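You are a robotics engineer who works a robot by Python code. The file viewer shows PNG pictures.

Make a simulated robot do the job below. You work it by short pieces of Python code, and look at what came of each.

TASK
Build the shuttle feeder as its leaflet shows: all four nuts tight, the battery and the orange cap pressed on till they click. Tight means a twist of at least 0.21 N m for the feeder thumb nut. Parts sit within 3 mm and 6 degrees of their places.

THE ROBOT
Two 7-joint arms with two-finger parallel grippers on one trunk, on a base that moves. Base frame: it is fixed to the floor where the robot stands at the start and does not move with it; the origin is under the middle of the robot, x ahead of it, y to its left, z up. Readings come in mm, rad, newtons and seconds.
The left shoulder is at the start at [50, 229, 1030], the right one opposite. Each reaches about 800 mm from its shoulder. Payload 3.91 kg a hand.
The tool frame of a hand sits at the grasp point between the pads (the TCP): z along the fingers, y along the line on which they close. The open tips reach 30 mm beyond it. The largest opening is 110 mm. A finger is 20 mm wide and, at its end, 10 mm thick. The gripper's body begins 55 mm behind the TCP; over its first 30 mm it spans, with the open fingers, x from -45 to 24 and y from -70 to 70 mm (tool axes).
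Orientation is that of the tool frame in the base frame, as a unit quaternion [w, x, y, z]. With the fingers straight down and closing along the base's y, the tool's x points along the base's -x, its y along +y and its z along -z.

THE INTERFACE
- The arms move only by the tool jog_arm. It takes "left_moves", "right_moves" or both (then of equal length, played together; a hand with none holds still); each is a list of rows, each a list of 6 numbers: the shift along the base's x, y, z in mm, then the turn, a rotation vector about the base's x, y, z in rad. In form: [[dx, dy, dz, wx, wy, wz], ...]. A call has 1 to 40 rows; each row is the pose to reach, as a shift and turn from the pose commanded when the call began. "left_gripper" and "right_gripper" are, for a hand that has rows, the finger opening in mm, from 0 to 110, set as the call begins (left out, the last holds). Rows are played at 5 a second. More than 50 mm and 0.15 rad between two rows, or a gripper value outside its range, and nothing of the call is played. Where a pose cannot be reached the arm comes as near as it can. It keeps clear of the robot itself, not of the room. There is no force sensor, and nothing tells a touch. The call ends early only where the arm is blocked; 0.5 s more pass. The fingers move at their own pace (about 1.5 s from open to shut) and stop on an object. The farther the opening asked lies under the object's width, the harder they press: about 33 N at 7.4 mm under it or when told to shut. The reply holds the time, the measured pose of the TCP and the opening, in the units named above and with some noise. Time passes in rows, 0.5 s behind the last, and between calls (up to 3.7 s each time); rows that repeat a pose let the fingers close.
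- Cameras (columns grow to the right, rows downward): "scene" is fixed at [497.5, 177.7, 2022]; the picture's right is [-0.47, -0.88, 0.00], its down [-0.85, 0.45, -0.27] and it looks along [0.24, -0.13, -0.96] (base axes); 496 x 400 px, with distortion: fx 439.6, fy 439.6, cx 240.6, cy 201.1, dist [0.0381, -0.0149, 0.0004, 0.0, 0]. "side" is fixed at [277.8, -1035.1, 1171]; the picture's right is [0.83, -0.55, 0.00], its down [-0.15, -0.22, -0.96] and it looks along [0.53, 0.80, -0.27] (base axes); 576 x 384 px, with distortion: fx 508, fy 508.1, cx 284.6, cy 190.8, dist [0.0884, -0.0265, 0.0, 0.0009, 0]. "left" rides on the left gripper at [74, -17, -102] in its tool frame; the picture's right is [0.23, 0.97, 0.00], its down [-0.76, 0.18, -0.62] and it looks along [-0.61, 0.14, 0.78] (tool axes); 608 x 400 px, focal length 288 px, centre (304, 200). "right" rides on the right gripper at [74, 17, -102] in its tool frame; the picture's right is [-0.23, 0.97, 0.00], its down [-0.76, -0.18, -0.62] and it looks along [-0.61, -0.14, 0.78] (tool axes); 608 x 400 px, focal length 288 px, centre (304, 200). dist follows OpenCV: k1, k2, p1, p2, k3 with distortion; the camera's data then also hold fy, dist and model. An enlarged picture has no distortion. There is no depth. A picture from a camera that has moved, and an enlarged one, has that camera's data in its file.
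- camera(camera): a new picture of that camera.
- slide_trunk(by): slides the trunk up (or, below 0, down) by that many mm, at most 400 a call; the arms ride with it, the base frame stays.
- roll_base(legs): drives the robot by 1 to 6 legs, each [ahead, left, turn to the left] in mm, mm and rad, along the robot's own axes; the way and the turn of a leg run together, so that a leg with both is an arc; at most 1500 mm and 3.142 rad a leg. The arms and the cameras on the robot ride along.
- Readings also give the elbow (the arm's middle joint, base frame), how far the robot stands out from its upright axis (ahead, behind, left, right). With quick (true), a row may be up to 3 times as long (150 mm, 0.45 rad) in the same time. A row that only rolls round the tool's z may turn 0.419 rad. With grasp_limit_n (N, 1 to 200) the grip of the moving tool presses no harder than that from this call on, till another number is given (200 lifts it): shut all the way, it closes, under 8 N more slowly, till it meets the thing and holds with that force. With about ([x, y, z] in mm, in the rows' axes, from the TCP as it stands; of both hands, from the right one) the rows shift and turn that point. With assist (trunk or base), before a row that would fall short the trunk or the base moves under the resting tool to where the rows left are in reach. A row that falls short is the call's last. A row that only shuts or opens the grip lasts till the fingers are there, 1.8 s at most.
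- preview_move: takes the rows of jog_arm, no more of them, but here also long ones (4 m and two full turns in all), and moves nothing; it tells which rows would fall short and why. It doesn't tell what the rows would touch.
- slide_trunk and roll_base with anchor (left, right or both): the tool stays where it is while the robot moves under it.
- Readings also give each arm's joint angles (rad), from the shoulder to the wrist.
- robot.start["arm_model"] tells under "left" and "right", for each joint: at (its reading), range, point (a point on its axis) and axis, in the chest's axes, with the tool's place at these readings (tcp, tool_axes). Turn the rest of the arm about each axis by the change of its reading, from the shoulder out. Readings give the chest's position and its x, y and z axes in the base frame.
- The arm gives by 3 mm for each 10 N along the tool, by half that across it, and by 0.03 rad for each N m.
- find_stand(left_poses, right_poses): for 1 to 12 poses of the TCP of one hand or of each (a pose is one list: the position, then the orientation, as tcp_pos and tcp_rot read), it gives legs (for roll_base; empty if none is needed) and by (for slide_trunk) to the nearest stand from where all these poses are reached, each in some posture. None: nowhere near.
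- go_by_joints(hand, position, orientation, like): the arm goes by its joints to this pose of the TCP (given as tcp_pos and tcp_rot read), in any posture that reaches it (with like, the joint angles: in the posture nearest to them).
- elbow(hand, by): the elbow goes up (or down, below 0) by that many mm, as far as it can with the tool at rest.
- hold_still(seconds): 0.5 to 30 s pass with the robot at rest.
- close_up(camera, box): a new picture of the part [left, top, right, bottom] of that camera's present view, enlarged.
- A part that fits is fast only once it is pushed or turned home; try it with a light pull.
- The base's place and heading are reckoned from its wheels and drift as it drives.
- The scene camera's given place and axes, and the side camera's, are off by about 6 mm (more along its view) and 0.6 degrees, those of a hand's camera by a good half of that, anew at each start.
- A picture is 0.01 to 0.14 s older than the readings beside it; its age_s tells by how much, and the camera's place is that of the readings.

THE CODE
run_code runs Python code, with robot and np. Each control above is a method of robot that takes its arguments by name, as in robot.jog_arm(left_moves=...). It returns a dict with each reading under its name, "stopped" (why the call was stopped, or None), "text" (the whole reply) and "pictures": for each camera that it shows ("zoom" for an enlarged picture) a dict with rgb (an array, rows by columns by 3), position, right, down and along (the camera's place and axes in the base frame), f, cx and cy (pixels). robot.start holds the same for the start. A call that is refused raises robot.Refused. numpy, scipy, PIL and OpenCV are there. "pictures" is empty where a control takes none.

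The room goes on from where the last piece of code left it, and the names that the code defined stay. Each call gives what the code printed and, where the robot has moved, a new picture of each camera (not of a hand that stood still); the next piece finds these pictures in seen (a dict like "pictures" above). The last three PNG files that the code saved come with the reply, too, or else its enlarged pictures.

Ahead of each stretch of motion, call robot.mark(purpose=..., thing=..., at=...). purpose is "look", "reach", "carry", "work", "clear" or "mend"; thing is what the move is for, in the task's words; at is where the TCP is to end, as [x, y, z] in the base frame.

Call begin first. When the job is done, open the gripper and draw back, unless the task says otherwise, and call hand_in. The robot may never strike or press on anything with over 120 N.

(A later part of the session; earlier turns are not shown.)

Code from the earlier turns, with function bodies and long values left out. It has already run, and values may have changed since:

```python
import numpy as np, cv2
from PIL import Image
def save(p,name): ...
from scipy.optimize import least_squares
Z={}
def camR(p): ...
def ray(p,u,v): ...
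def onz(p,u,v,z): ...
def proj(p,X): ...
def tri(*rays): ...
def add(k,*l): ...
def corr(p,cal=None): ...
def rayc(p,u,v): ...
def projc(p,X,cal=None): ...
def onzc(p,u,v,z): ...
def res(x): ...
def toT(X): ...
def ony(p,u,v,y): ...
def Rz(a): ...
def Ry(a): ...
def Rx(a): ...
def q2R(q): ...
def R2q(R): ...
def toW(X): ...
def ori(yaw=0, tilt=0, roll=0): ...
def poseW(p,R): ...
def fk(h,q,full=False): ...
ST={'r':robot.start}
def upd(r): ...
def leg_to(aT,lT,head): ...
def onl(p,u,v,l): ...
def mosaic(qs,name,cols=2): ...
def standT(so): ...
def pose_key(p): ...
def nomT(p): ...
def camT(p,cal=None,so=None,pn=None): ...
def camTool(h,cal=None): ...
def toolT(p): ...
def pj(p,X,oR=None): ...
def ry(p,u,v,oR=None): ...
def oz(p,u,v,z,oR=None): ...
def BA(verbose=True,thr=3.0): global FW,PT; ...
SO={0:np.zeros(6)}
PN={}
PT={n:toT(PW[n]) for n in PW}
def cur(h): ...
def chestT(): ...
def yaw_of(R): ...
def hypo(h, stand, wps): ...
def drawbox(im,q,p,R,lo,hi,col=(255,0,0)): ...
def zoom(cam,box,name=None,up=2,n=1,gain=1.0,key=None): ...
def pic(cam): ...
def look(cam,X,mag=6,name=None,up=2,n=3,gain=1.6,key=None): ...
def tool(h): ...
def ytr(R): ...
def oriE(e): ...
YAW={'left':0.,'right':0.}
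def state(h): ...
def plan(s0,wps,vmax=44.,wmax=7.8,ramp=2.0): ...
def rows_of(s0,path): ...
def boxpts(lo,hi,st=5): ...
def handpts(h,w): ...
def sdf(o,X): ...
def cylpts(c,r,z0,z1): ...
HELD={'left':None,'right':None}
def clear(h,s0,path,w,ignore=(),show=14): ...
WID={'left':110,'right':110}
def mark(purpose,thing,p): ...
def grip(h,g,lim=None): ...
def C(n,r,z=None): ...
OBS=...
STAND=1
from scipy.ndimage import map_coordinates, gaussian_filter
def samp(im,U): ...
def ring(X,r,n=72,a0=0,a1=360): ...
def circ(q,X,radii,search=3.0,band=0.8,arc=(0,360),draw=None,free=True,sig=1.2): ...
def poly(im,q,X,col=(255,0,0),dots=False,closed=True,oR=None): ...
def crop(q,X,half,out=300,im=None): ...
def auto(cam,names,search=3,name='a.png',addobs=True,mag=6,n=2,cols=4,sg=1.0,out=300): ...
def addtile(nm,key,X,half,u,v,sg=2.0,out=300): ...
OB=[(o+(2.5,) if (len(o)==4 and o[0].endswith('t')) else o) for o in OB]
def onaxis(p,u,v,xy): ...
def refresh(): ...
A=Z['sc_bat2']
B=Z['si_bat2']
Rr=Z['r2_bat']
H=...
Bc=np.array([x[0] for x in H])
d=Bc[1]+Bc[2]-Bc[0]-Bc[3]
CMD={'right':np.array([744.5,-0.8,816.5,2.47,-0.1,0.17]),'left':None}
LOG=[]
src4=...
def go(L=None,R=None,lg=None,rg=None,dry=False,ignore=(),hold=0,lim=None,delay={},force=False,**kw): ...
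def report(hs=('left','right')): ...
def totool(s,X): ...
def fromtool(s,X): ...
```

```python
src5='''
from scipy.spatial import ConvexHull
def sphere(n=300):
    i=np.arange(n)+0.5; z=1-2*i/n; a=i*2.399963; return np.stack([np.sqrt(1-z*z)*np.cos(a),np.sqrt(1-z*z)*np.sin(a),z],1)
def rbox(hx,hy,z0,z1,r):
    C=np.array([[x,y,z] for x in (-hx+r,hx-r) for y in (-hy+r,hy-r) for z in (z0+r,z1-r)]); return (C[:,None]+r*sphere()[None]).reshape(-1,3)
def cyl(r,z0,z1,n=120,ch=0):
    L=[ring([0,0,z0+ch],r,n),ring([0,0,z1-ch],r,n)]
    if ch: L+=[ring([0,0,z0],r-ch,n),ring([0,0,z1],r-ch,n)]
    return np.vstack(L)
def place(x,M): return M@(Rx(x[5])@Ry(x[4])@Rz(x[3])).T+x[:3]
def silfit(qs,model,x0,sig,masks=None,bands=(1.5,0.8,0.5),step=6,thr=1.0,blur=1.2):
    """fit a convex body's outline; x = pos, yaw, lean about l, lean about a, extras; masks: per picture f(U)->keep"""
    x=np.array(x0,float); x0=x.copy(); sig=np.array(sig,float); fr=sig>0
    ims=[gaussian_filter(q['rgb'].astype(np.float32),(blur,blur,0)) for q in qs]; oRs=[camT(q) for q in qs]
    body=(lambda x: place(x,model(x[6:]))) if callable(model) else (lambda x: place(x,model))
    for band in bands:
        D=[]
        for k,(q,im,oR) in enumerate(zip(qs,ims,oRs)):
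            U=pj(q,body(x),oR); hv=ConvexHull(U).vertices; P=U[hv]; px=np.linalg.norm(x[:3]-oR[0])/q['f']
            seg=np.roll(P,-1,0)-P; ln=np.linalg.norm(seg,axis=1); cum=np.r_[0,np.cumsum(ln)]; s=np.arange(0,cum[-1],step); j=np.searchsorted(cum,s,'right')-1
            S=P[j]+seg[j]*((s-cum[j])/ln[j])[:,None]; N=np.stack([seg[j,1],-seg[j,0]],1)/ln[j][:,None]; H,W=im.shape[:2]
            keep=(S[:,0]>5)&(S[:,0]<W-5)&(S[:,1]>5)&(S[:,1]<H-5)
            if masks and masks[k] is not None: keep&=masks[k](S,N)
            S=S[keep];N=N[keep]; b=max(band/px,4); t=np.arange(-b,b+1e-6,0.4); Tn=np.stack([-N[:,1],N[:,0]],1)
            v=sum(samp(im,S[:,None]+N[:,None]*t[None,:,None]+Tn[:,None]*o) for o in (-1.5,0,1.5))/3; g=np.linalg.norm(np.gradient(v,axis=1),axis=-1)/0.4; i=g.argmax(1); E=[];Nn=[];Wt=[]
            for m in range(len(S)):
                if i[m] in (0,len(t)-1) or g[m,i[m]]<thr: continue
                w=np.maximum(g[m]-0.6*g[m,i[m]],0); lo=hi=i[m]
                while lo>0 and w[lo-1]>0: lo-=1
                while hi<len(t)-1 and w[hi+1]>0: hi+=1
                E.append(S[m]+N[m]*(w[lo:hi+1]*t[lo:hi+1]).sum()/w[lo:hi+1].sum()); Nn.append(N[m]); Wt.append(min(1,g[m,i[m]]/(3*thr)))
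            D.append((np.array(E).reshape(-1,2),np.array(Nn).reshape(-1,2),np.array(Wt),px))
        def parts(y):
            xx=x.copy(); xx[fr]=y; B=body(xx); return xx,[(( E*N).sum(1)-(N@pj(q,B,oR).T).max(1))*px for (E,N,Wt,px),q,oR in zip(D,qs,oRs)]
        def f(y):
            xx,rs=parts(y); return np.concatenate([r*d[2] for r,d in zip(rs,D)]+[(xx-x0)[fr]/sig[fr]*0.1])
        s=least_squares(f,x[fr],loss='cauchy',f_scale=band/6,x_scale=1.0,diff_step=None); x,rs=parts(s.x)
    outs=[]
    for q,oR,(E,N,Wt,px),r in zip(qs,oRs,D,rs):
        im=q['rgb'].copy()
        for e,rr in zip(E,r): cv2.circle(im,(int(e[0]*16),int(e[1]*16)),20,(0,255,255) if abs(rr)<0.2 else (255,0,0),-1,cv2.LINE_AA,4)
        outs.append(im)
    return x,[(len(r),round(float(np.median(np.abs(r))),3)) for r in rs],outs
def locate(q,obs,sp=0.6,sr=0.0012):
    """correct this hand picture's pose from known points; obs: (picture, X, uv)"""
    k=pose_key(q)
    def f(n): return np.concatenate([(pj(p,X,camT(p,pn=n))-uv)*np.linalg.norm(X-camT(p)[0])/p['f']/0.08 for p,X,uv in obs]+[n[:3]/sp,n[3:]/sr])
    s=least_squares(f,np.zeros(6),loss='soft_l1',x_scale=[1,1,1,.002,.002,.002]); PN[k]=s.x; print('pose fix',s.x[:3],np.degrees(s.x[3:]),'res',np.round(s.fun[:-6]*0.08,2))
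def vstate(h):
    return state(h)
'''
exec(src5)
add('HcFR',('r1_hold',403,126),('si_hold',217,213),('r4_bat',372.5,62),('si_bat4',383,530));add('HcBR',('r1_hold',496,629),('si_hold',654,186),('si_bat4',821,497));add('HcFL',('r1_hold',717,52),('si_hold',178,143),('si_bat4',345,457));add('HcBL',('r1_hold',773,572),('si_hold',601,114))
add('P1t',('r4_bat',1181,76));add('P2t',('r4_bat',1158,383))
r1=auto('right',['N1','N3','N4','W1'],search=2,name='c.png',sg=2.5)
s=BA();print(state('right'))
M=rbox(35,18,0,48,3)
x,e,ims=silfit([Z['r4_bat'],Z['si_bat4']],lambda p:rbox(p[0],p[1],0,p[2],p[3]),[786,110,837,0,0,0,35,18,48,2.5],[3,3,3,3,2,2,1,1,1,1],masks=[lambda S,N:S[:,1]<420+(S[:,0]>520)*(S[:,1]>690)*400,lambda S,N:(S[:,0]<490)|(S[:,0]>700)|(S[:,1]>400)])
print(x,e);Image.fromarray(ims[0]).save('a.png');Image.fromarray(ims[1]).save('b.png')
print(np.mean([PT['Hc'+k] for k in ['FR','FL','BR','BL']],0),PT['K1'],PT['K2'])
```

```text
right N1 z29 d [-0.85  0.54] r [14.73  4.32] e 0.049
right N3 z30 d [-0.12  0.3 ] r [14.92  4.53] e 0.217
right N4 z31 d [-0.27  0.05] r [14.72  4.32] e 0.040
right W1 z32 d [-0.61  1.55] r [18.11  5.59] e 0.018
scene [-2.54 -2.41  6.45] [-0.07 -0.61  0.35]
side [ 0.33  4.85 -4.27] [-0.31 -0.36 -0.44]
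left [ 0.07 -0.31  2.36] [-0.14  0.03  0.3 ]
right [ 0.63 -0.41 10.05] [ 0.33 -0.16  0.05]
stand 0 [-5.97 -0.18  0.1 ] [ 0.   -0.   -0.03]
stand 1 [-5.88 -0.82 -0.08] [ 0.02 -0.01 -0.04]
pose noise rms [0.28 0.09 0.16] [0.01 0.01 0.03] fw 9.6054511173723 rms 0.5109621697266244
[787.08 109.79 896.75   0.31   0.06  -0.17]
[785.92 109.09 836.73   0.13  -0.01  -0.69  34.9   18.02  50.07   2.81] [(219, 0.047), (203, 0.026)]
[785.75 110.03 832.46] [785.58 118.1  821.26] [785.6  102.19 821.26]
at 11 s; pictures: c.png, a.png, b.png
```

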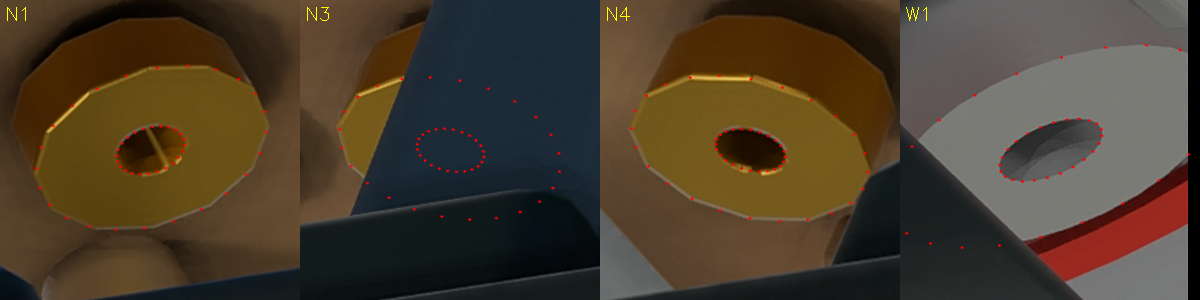

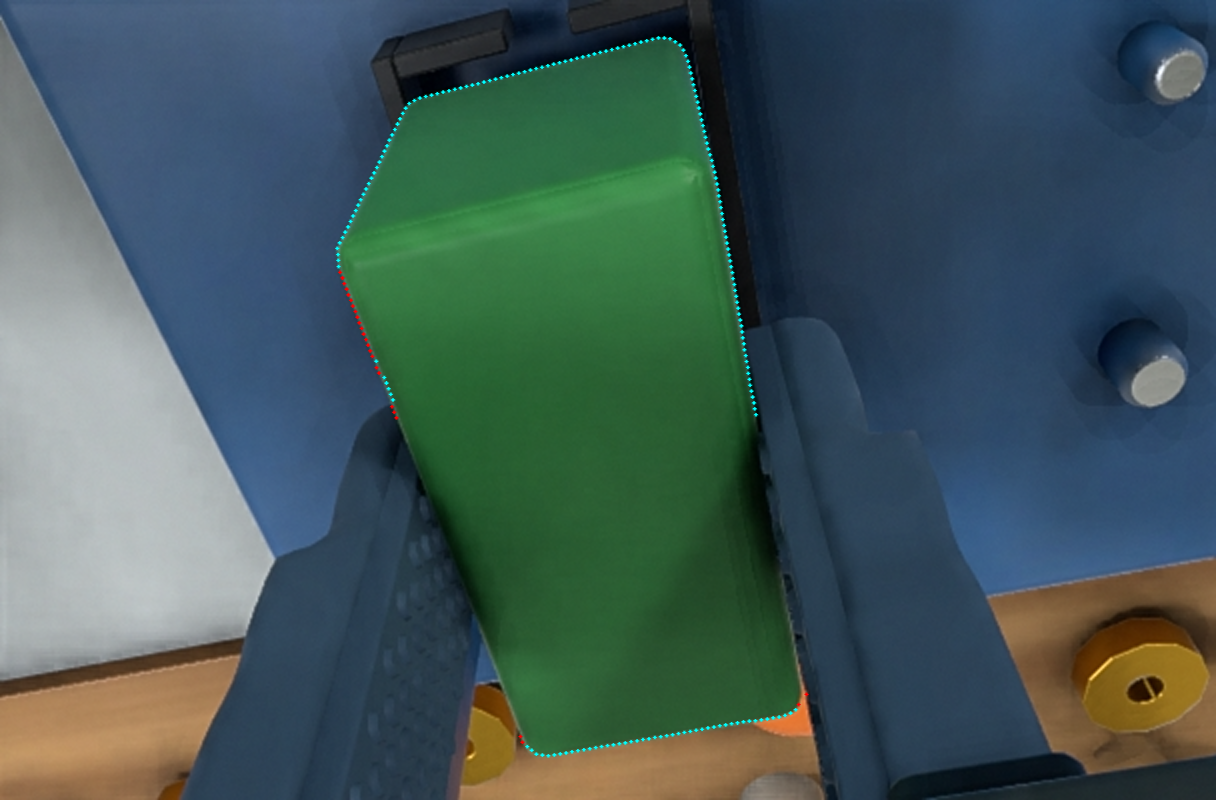

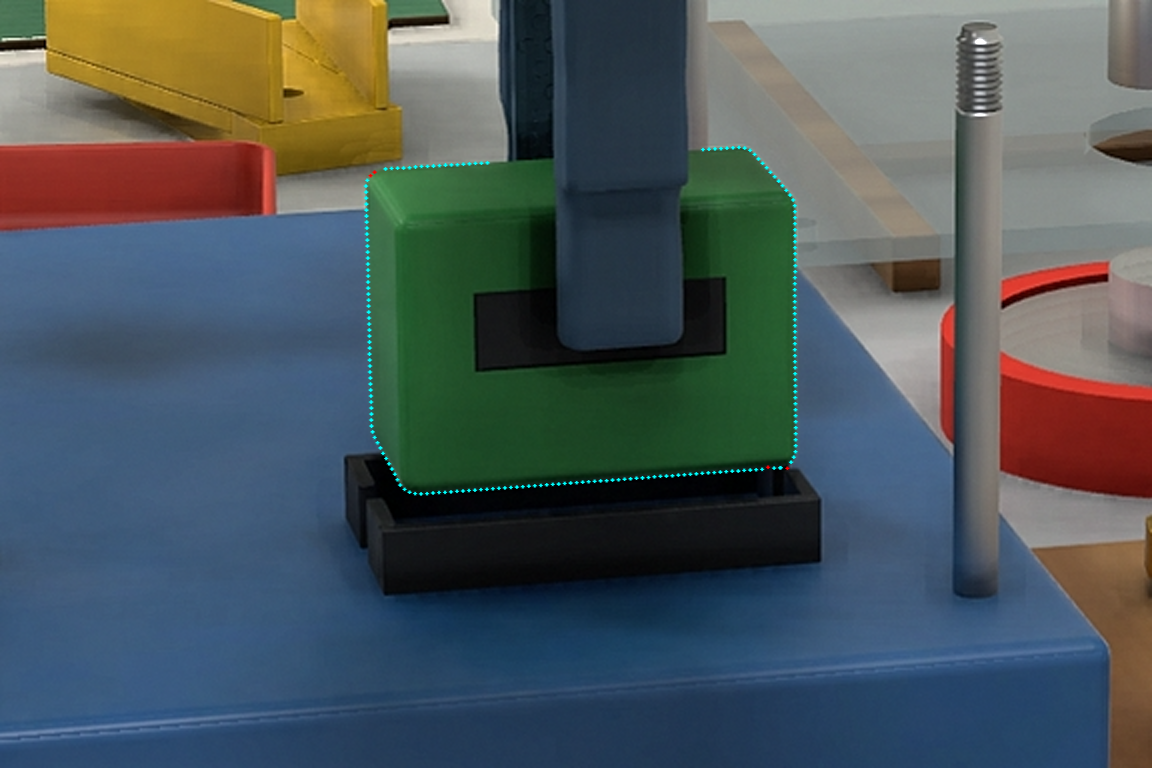

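```python
OB=[o for o in OB if o[1]!='z30']
mark('work','battery',[786.8,110.5,874])
r=go(R=[([786.8,110.5,894],-0.1,0,0.5,dict(r=1,v=5)),([786.8,110.5,874],-0.1,0,0.5,dict(v=5))],ignore=['holder','base'],hold=1)
BAT=rbox(35,18,0,50,2.8)
def batz(z0,name='b.png'):
    q=look('side',[786,110,850],6,None,2,3,2.0)
    x,e,ims=silfit([q],BAT,[785.7,110.1,z0,0,0,0],[2,0,3,0,2,0],masks=[lambda S,N:((S[:,0]<490)|(S[:,0]>700))&(S[:,1]<440)],bands=(3,1.5,0.6))
    Image.fromarray(ims[0]).save(name); print(x,e)
batz(821.5)
```

```text
right 5 rows; near: {}
right at [787.51 109.8  891.37  -0.24   0.32   1.2 ] err [ 0.71 -0.7  17.37 -0.14  0.32  0.7 ] tcp err [-0.57 -2.34 18.29] w 35.5 q [ 1.74  0.55 -1.6   1.88 -1.42  1.56 -1.8 ] elbow [ 706. -183. 1076.]
t 12.0 stopped None chest [ 380.36  190.88 1028.6 ]
[785.57 110.1  821.57   0.     0.     0.  ] [(77, 0.193)]
at 12 s; pictures: scene, right, side, b.png
```

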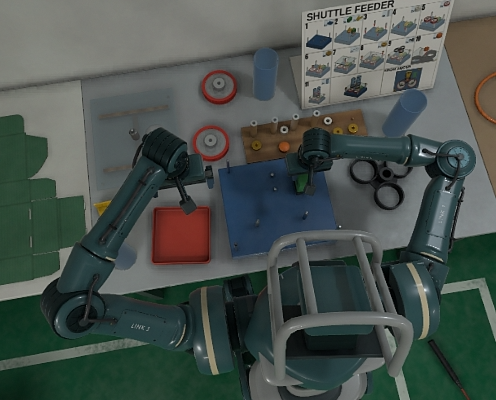

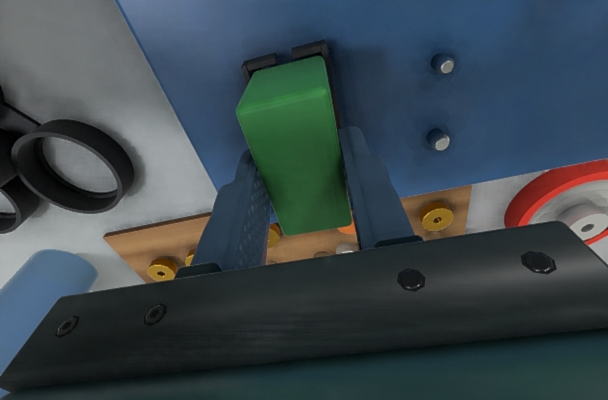

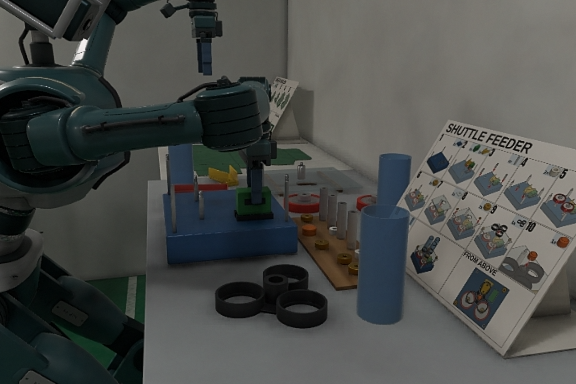

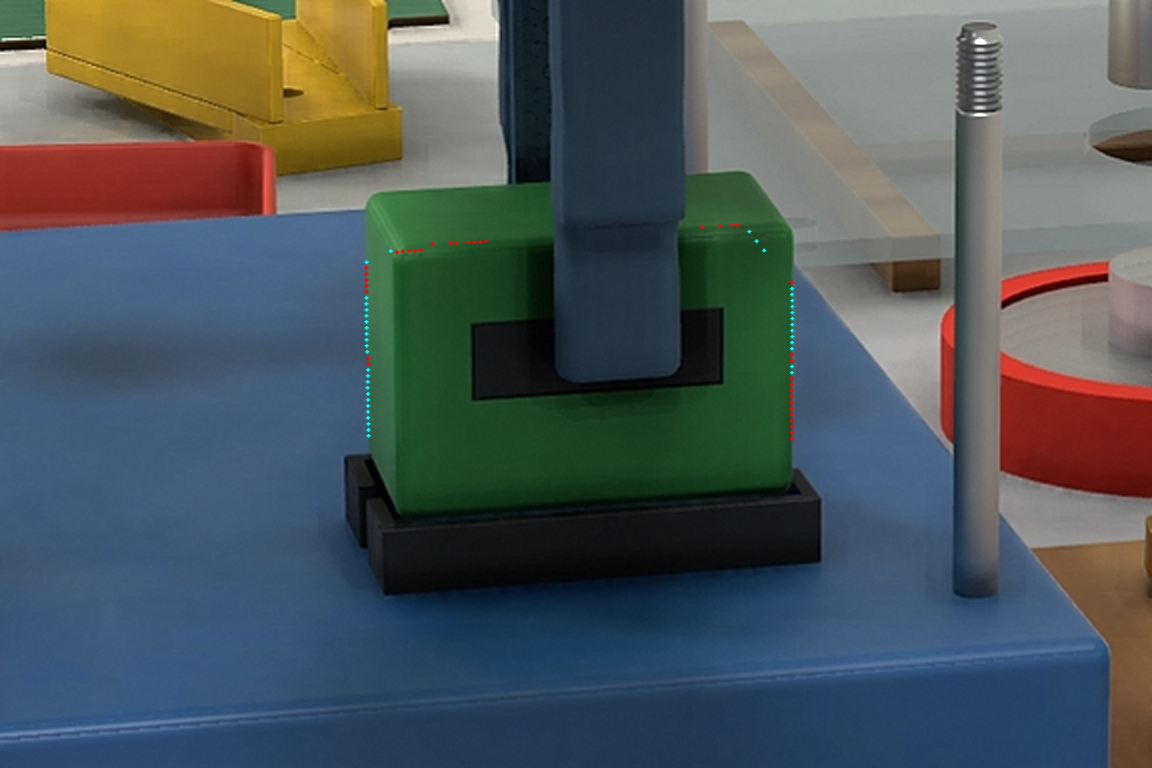

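```python
q1=look('right',[786,110,860],1.9,None,2,3,2.0,'r5_bat');q2=look('side',[786,110,850],6,None,2,3,2.0,'si_bat5')
q3=look('right',[750,110,832],6,'c.png',2,3,3.0,'r5_hold')
x,e,ims=silfit([q1,q2],BAT,[785.6,110.5,832.4,0,0,0.5],[3,3,3,3,2,2],masks=[lambda S,N:S[:,1]<420+(S[:,0]>520)*(S[:,1]>690)*400,lambda S,N:((S[:,0]<490)|(S[:,0]>700))&(S[:,1]<440)])
print(x,e);Image.fromarray(q1['rgb']).save('a.png')
look('scene',[786,110,840],6,'b.png',2,3,2.2,'sc_bat5');
```

```text
[785.67 110.76 832.06  -0.42  -0.16   1.22] [(137, 0.096), (117, 0.089)]
at 12 s; pictures: c.png, a.png, b.png
```

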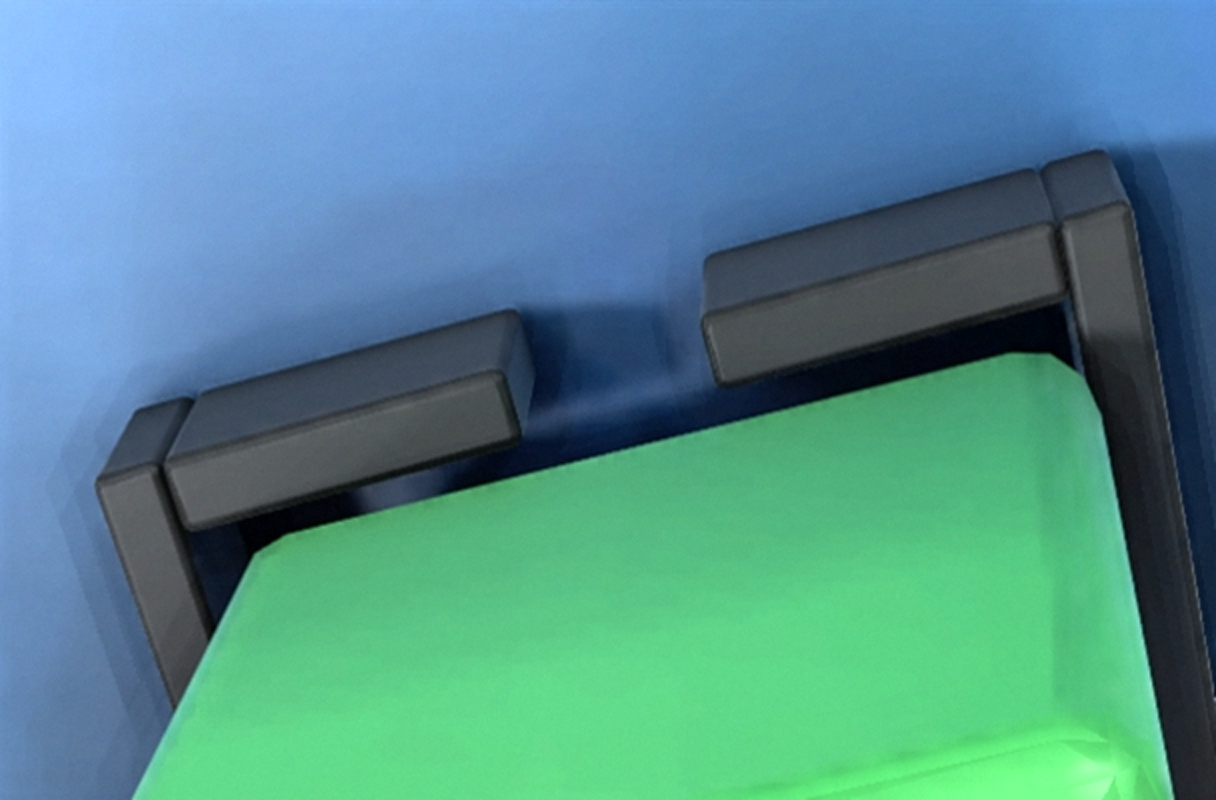

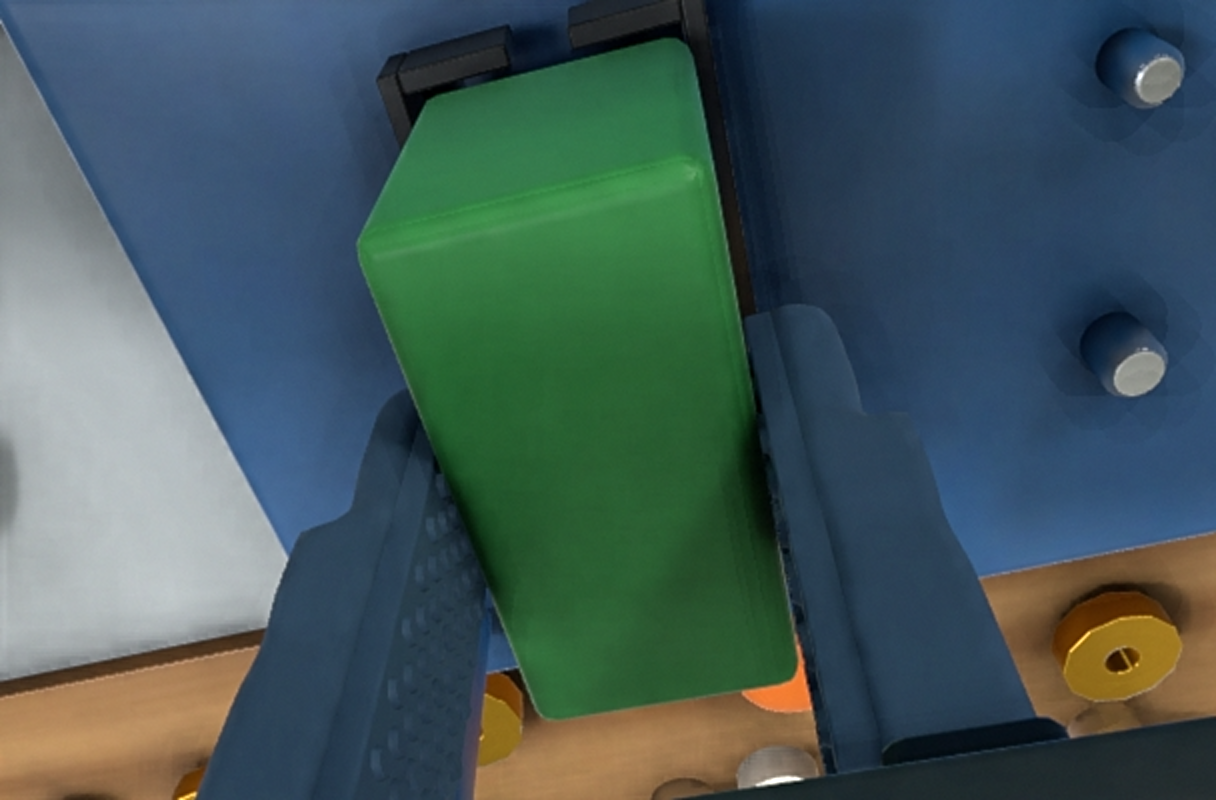

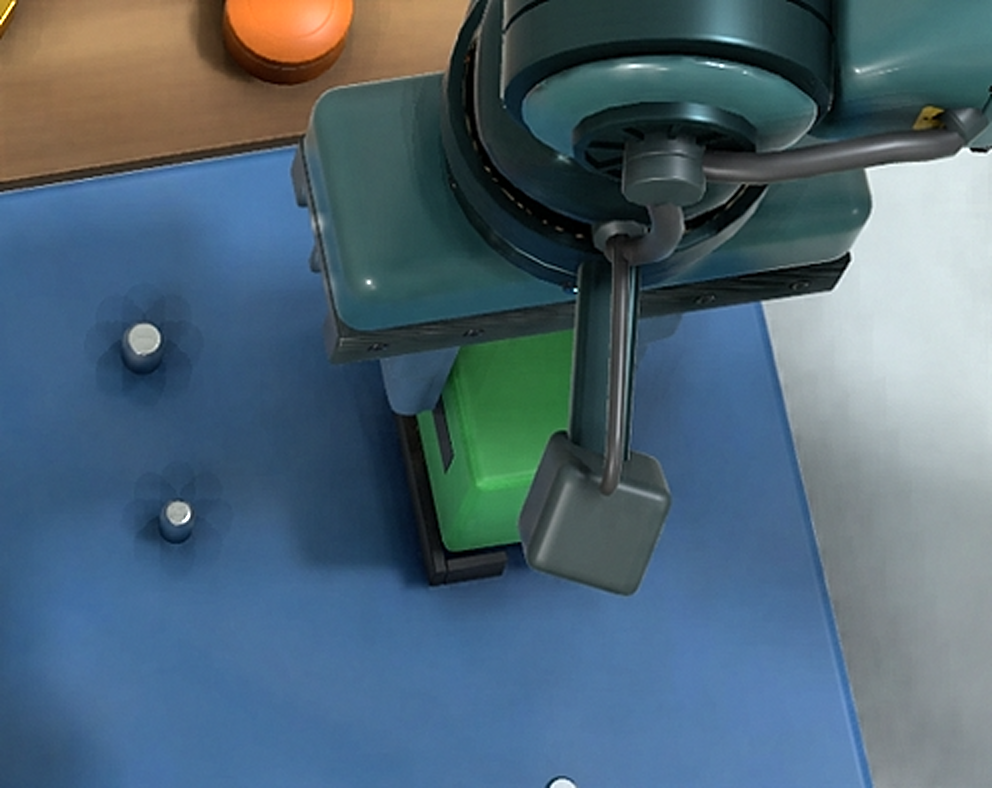

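```python
mark('mend','battery',[786.8,110.3,894])
r=go(R=[([786.8,110.5,892.5],-0.1,0,0.4,dict(r=1,v=10)),([786.8,110.3,894],0,0,0.1,dict(v=4))],ignore=['holder','base'])
q1=look('right',[786,110,860],1.9,None,2,3,2.0,'r6_bat');q2=look('side',[786,110,850],6,'b.png',2,3,2.0,'si_bat6')
q3=look('right',[750,110,832],6,'c.png',2,3,3.0,'r6_hold')
```

```text
right 3 rows; near: {}
right at [787.27 109.92 894.31   0.19  -0.35   0.09] err [ 0.47 -0.38  0.31  0.19 -0.35 -0.01] tcp err [ 0.3  -0.05 -0.9 ] w 35.5 q [ 1.75  0.53 -1.6   1.87 -1.4   1.58 -1.8 ] elbow [ 706. -177. 1077.]
t 12.9 stopped None chest [ 382.23  190.99 1027.7 ]
at 13 s; pictures: scene, side, b.png, c.png
```

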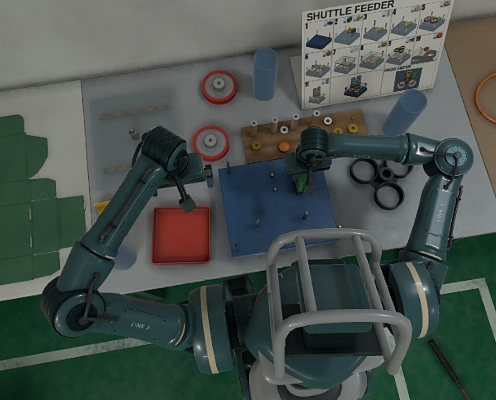

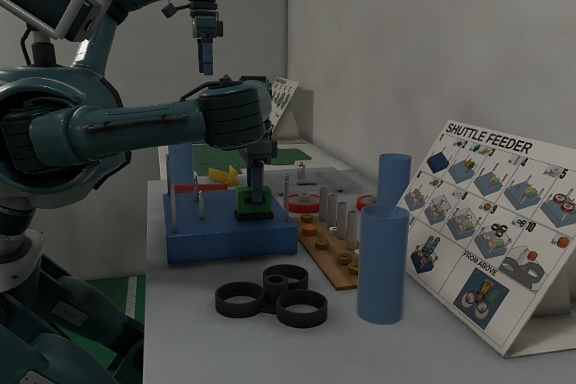

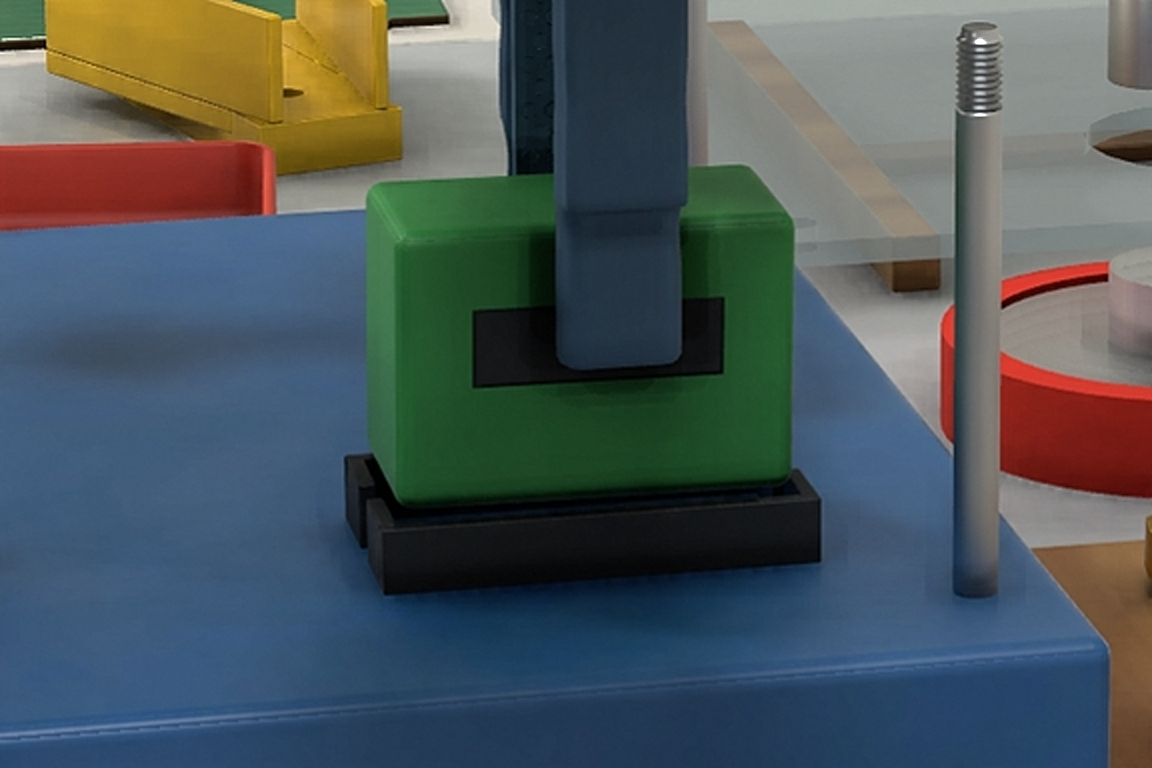

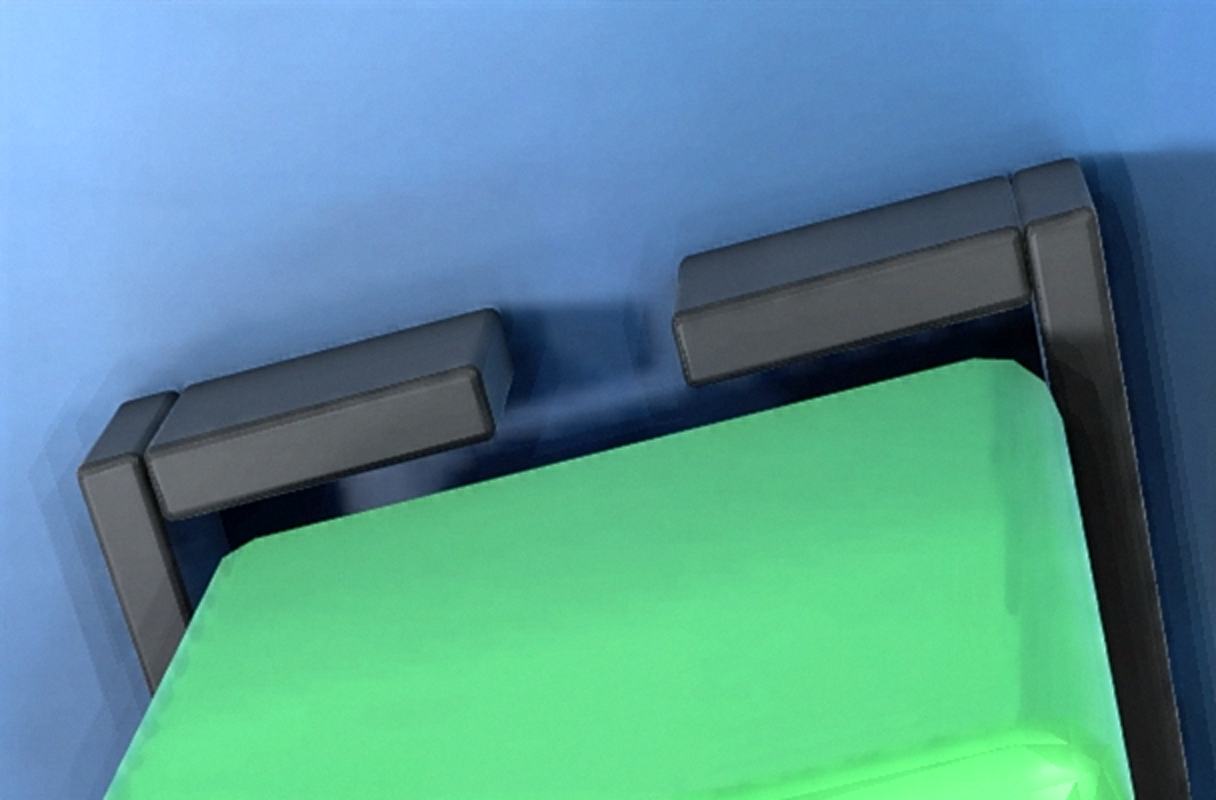

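```python
add('HcFR',('r6_hold',78,471,3.0)[:3]);OB[-1]+=(3.0,)
add('HcFL',('r6_hold',1098,207));OB[-1]+=(3.0,)
tiles=[]
for nm in ['P1t','P2t']:
    q=look('right',PT[nm],6,None,2,3,1.8,'r6_'+nm); t=crop(q,PT[nm],9,400); poly(t['rgb'],t,ring(PT[nm],3 if nm=='P1t' else 4,12),dots=True); tiles.append(t)
mosaic(tiles,'a.png',2)
r1=auto('right',['N1','N4'],search=2,name='c.png',sg=2.5)
s=BA();st=state('right');print(st)
q=Z['r6_hold']
for uv in [(78,471),(1098,207),(165,522),(1033,300),(213,690-60),(1045,375)]: print(uv,oz(q,*uv,PT['HcFR'][2]))
x,e,ims=silfit([Z['r6_bat'],Z['si_bat6'],Z['r6_hold']],BAT,[785.6,110,833.8,st[3],0,st[5]],[3,3,3,.3,2,.1],masks=[lambda S,N:((S[:,1]<240)|((S[:,0]>520)&(S[:,1]>660))),lambda S,N:((S[:,0]<490)|(S[:,0]>700))&(S[:,1]<440),None])
print(x,e,totool(st,x[:3]));Image.fromarray(ims[2]).save('b.png')
print([PT['Hc'+k] for k in ['FR','FL','BR','BL']],np.mean([PT['Hc'+k] for k in ['FR','FL','BR','BL']],0))
```

```text
right N1 z33 d [ 0.83 -0.5 ] r [14.69  4.32] e 0.047
right N4 z34 d [ 0.99 -1.94] r [14.72  4.33] e 0.037
scene [-2.47 -2.44  6.89] [-0.07 -0.6   0.35]
side [ 0.27  4.54 -3.84] [-0.32 -0.36 -0.45]
left [ 0.13 -0.29  2.35] [-0.13  0.01  0.29]
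right [ 0.66 -0.44 10.03] [ 0.32 -0.16  0.04]
stand 0 [-5.92 -0.38  0.12] [ 0.   -0.   -0.03]
stand 1 [-5.9  -0.84 -0.09] [ 0.03 -0.   -0.03]
pose noise rms [0.24 0.21 0.2 ] [0.02 0.01 0.03] fw 9.606225719633382 rms 0.5161257546164476
[787.25 110.38 893.88   0.21  -0.37   0.13]
(78, 471) [747.14  88.24 833.25]
(1098, 207) [747.1  131.52 833.25]
(165, 522) [749.85  91.1  833.25]
(1033, 300) [749.82 128.35 833.25]
(213, 630) [754.44  91.63 833.25]
(1045, 375) [752.67 128.3  833.25]
[785.68 110.5  834.    -0.04   0.03   0.36] [(156, 0.114), (120, 0.203), (258, 0.019)] [ 1.18 -0.01 59.89]
[array([747.1 ,  88.28, 833.25]), array([747.26, 131.54, 832.53]), array([824.04,  88.32, 832.81]), array([824.26, 131.17, 832.63])] [785.67 109.83 832.81]
at 13 s; pictures: a.png, c.png, b.png
```

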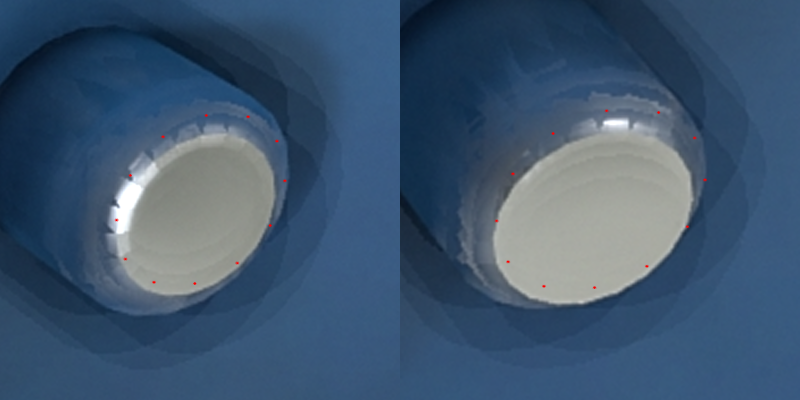

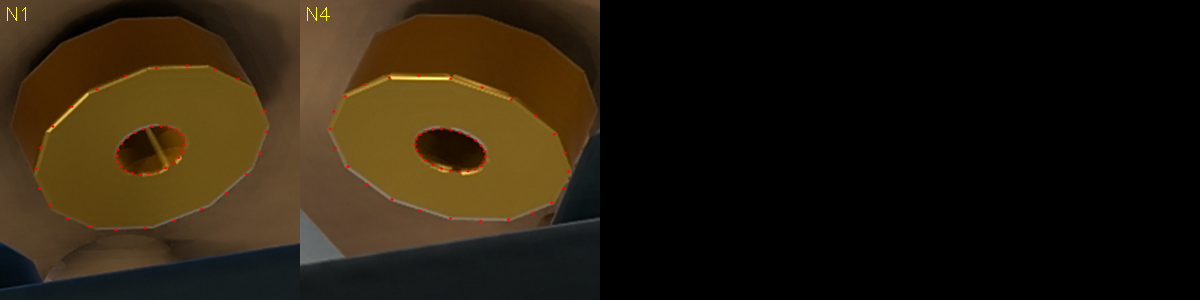

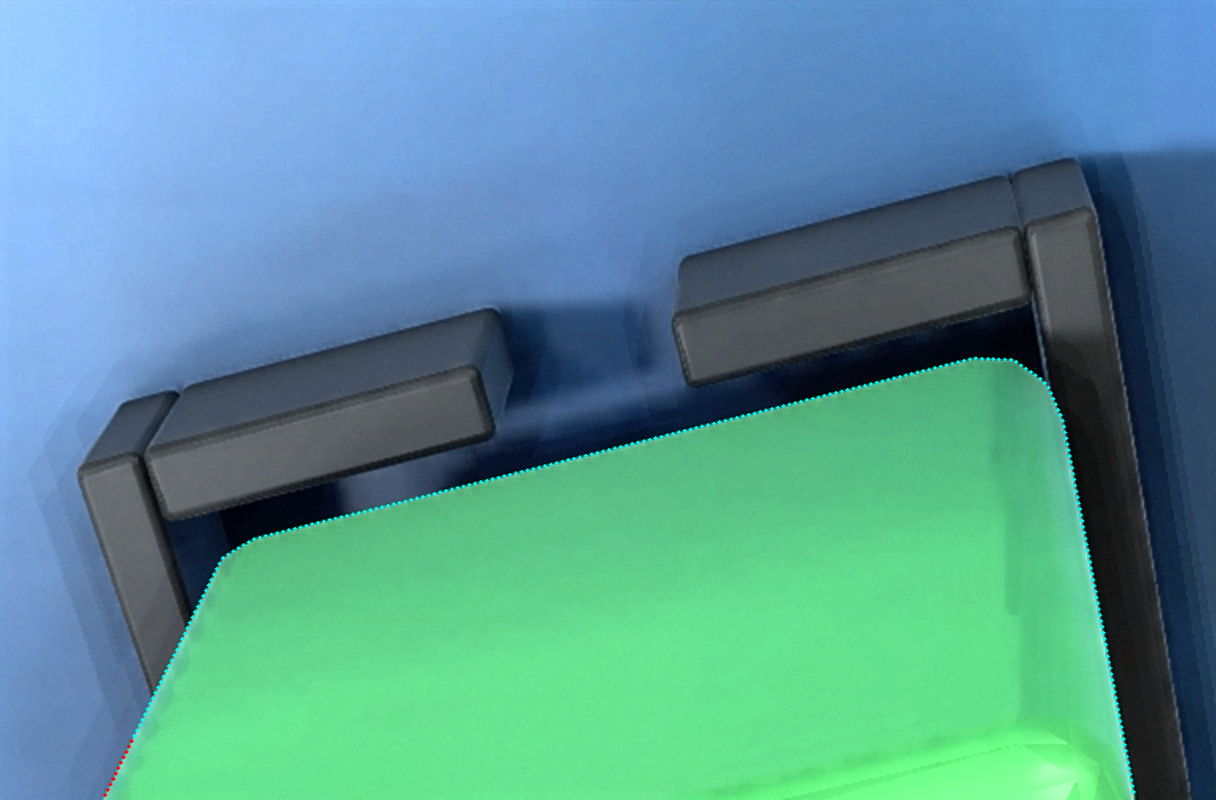

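```python
mark('carry','battery',[786.8,109.6,889.5])
P=np.array([[786.8,109.6,894,0,0,0.1],[786.8,109.6,893.5,0,0,0.1],[786.8,109.6,891.5,0,0,0.1],[786.8,109.6,889.5,0,0,0.1]])
r=go(R=P,ignore=['holder','base'])
batz(829.5)
q3=look('right',[750,110,832],6,'c.png',2,3,3.0,'r7_hold')
```

```text
right 4 rows; near: {}
right at [787.58 108.87 890.     0.21  -0.24   0.2 ] err [ 0.78 -0.73  0.5   0.21 -0.24  0.1 ] tcp err [ 0.68 -0.18 -0.84] w 35.5 q [ 1.74  0.53 -1.61  1.88 -1.42  1.57 -1.8 ] elbow [ 705. -177. 1076.]
t 14.2 stopped None chest [ 383.17  192.26 1030.6 ]
[785.93 110.1  830.06   0.    -0.     0.  ] [(112, 0.114)]
at 14 s; pictures: scene, right, side, b.png, c.png
```

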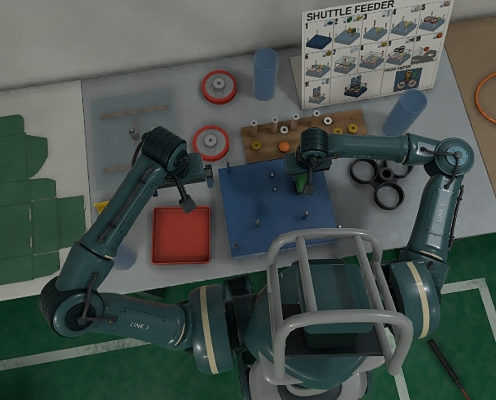

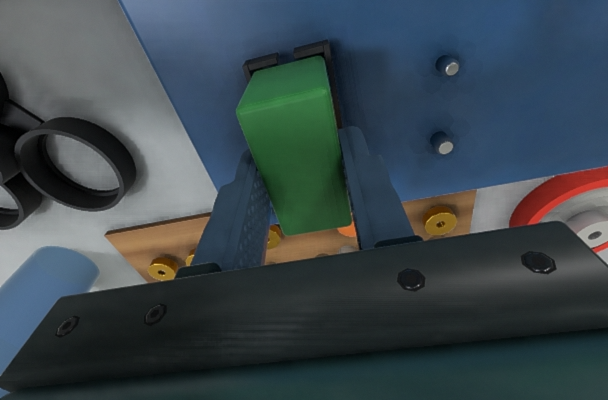

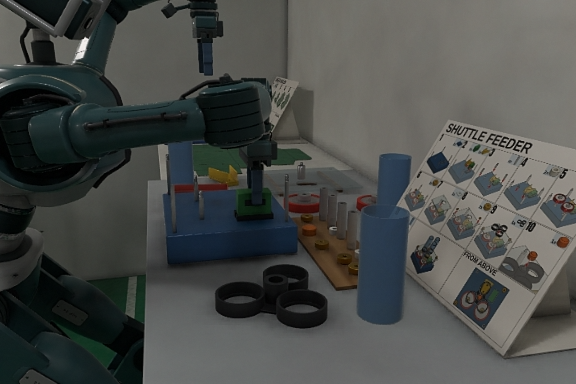

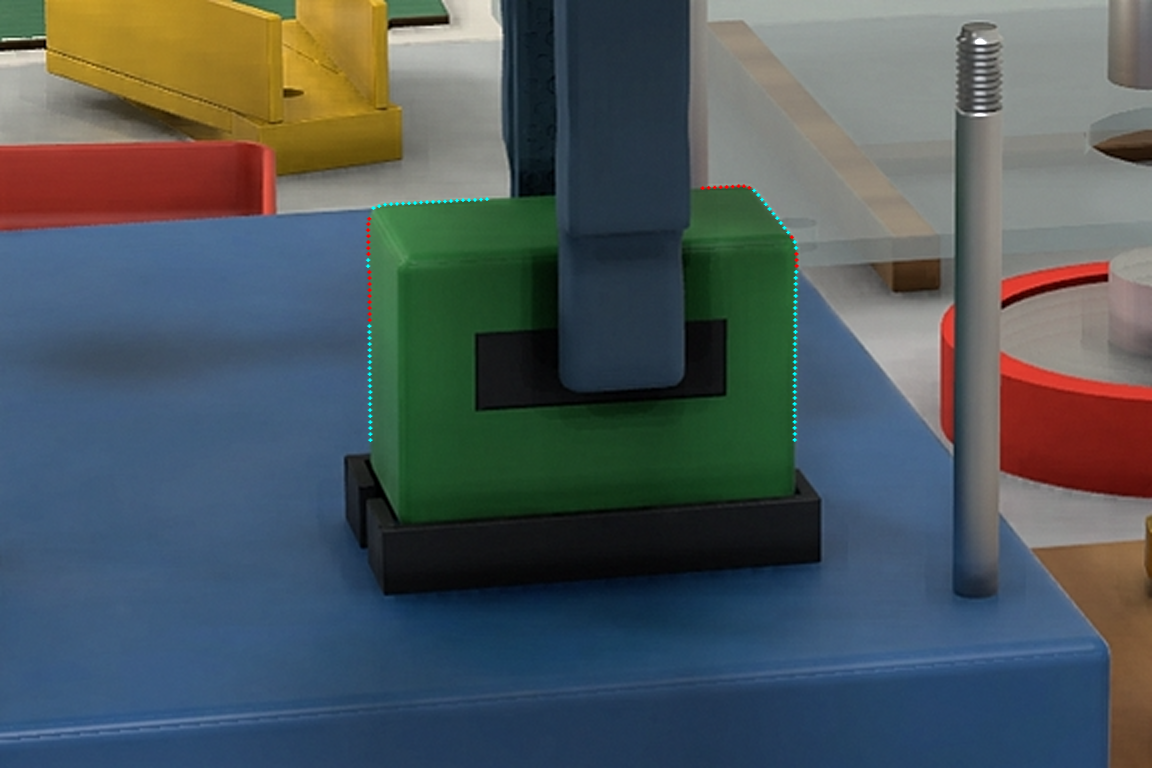

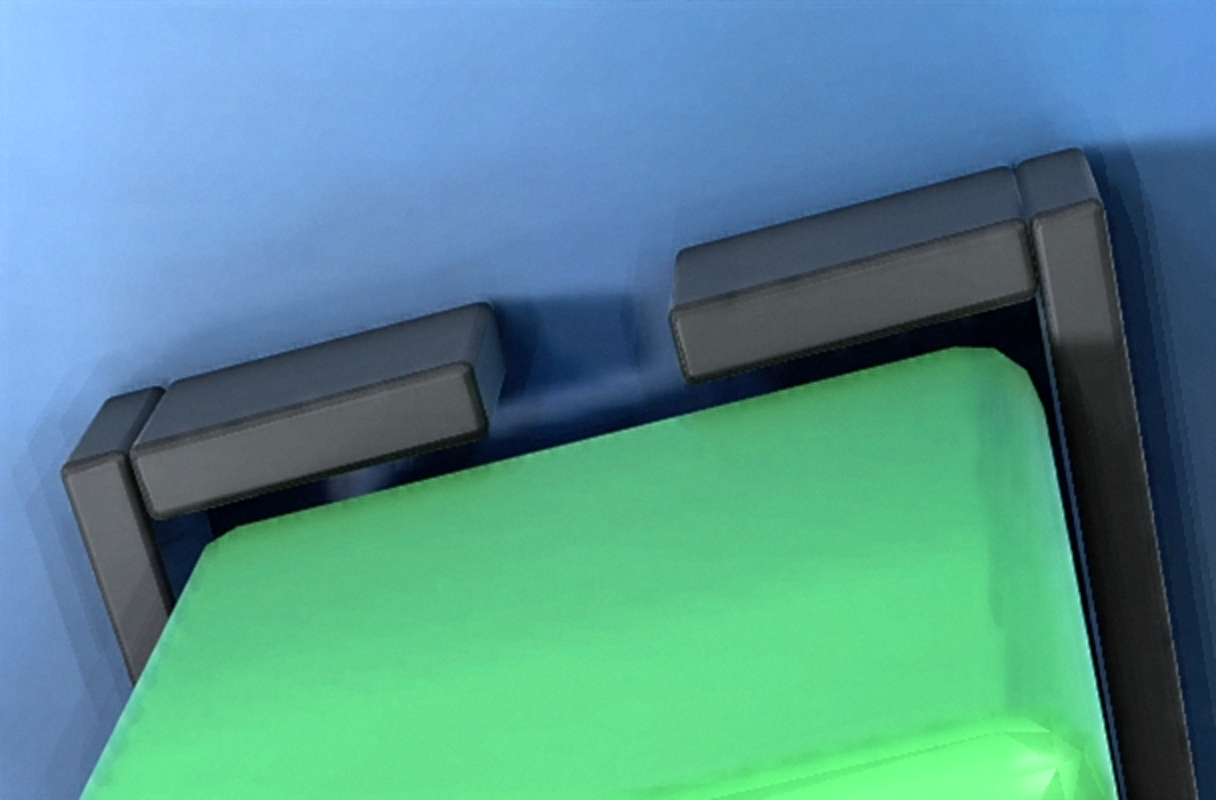

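```python
mark('work','battery',[786.6,109.6,880])
r=go(R=[([786.6,109.6,872.5],0,0,0.1,dict(v=5))],ignore=['holder','base'],hold=1)
batz(821.5)
```

```text
right 4 rows; near: {}
right at [786.48 109.06 881.27   0.17   0.44  -0.12] err [-0.12 -0.54  8.77  0.17  0.44 -0.22] tcp err [0.18 0.96 7.36] w 35.5 q [ 1.72  0.53 -1.63  1.89 -1.44  1.55 -1.79] elbow [ 705. -181. 1073.]
t 15.2 stopped None chest [ 382.32  191.02 1031.  ]
[785.67 110.1  820.74   0.     0.     0.  ] [(95, 0.123)]
at 15 s; pictures: scene, right, side, b.png
```

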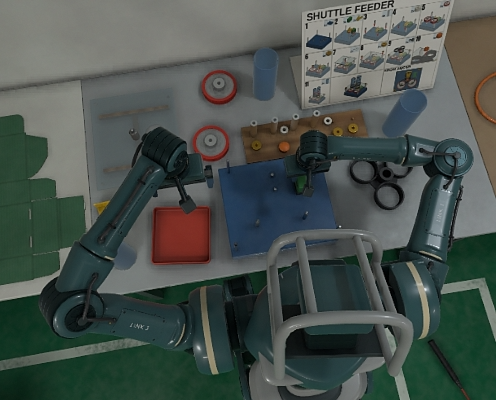

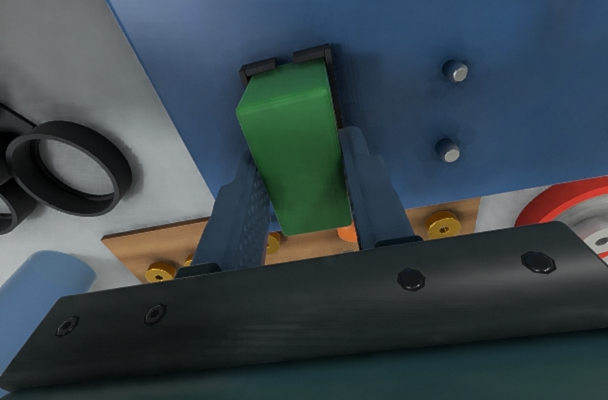

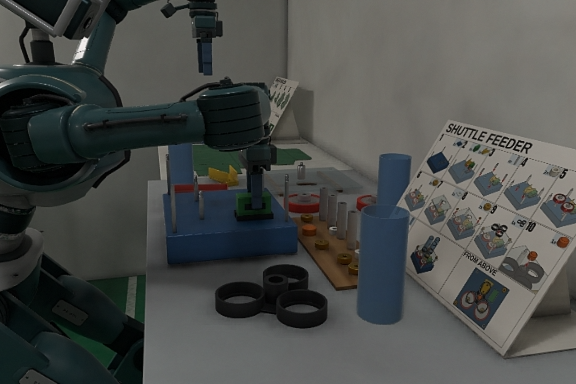

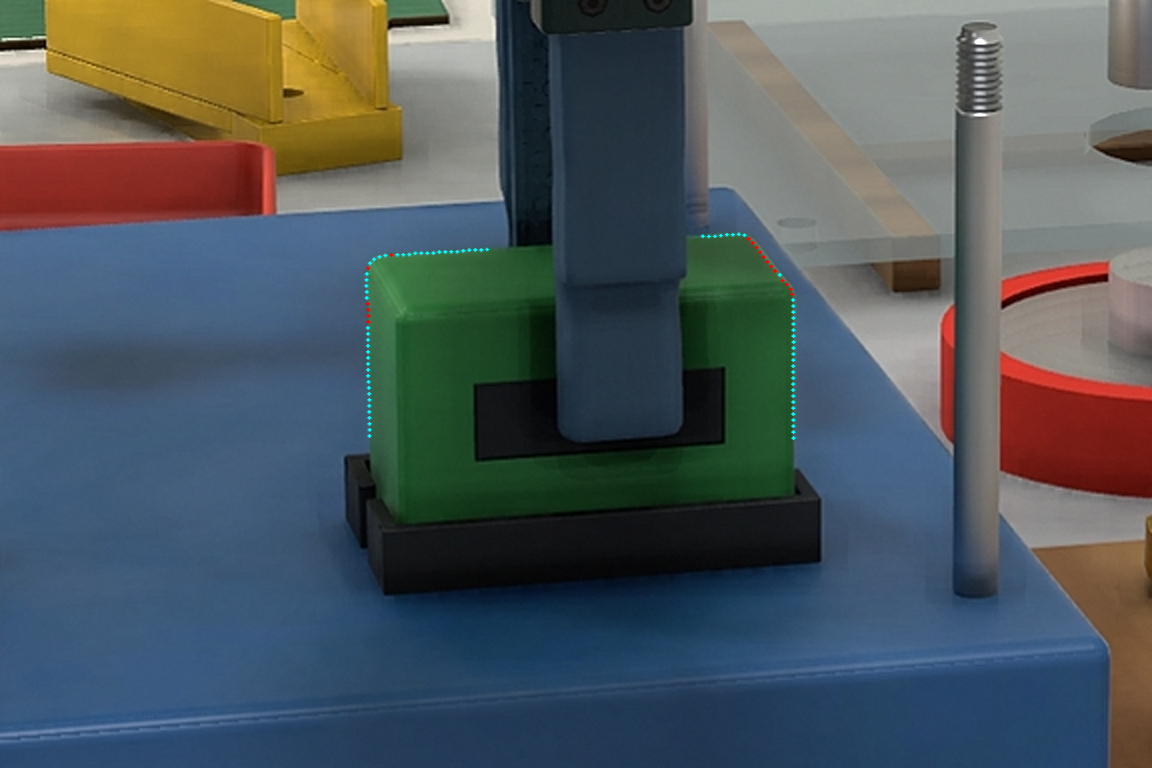

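```python
mark('work','battery',[786.6,109.6,882.4])
r=go(R=[([786.6,109.6,882.4],0,0,0.1,dict(v=6))],ignore=['holder','base'])
batz(821.5)
```

```text
right 2 rows; near: {}
right at [786.54 109.01 881.21   0.17   0.4   -0.11] err [-0.06 -0.59 -1.19  0.17  0.4  -0.21] tcp err [ 0.3   0.9  -2.54] w 35.5 q [ 1.73  0.53 -1.62  1.89 -1.44  1.55 -1.79] elbow [ 705. -181. 1073.]
t 15.9 stopped None chest [ 383.04  191.69 1030.6 ]
[785.68 110.1  820.8    0.     0.     0.  ] [(95, 0.114)]
at 16 s; pictures: scene, side, b.png
```

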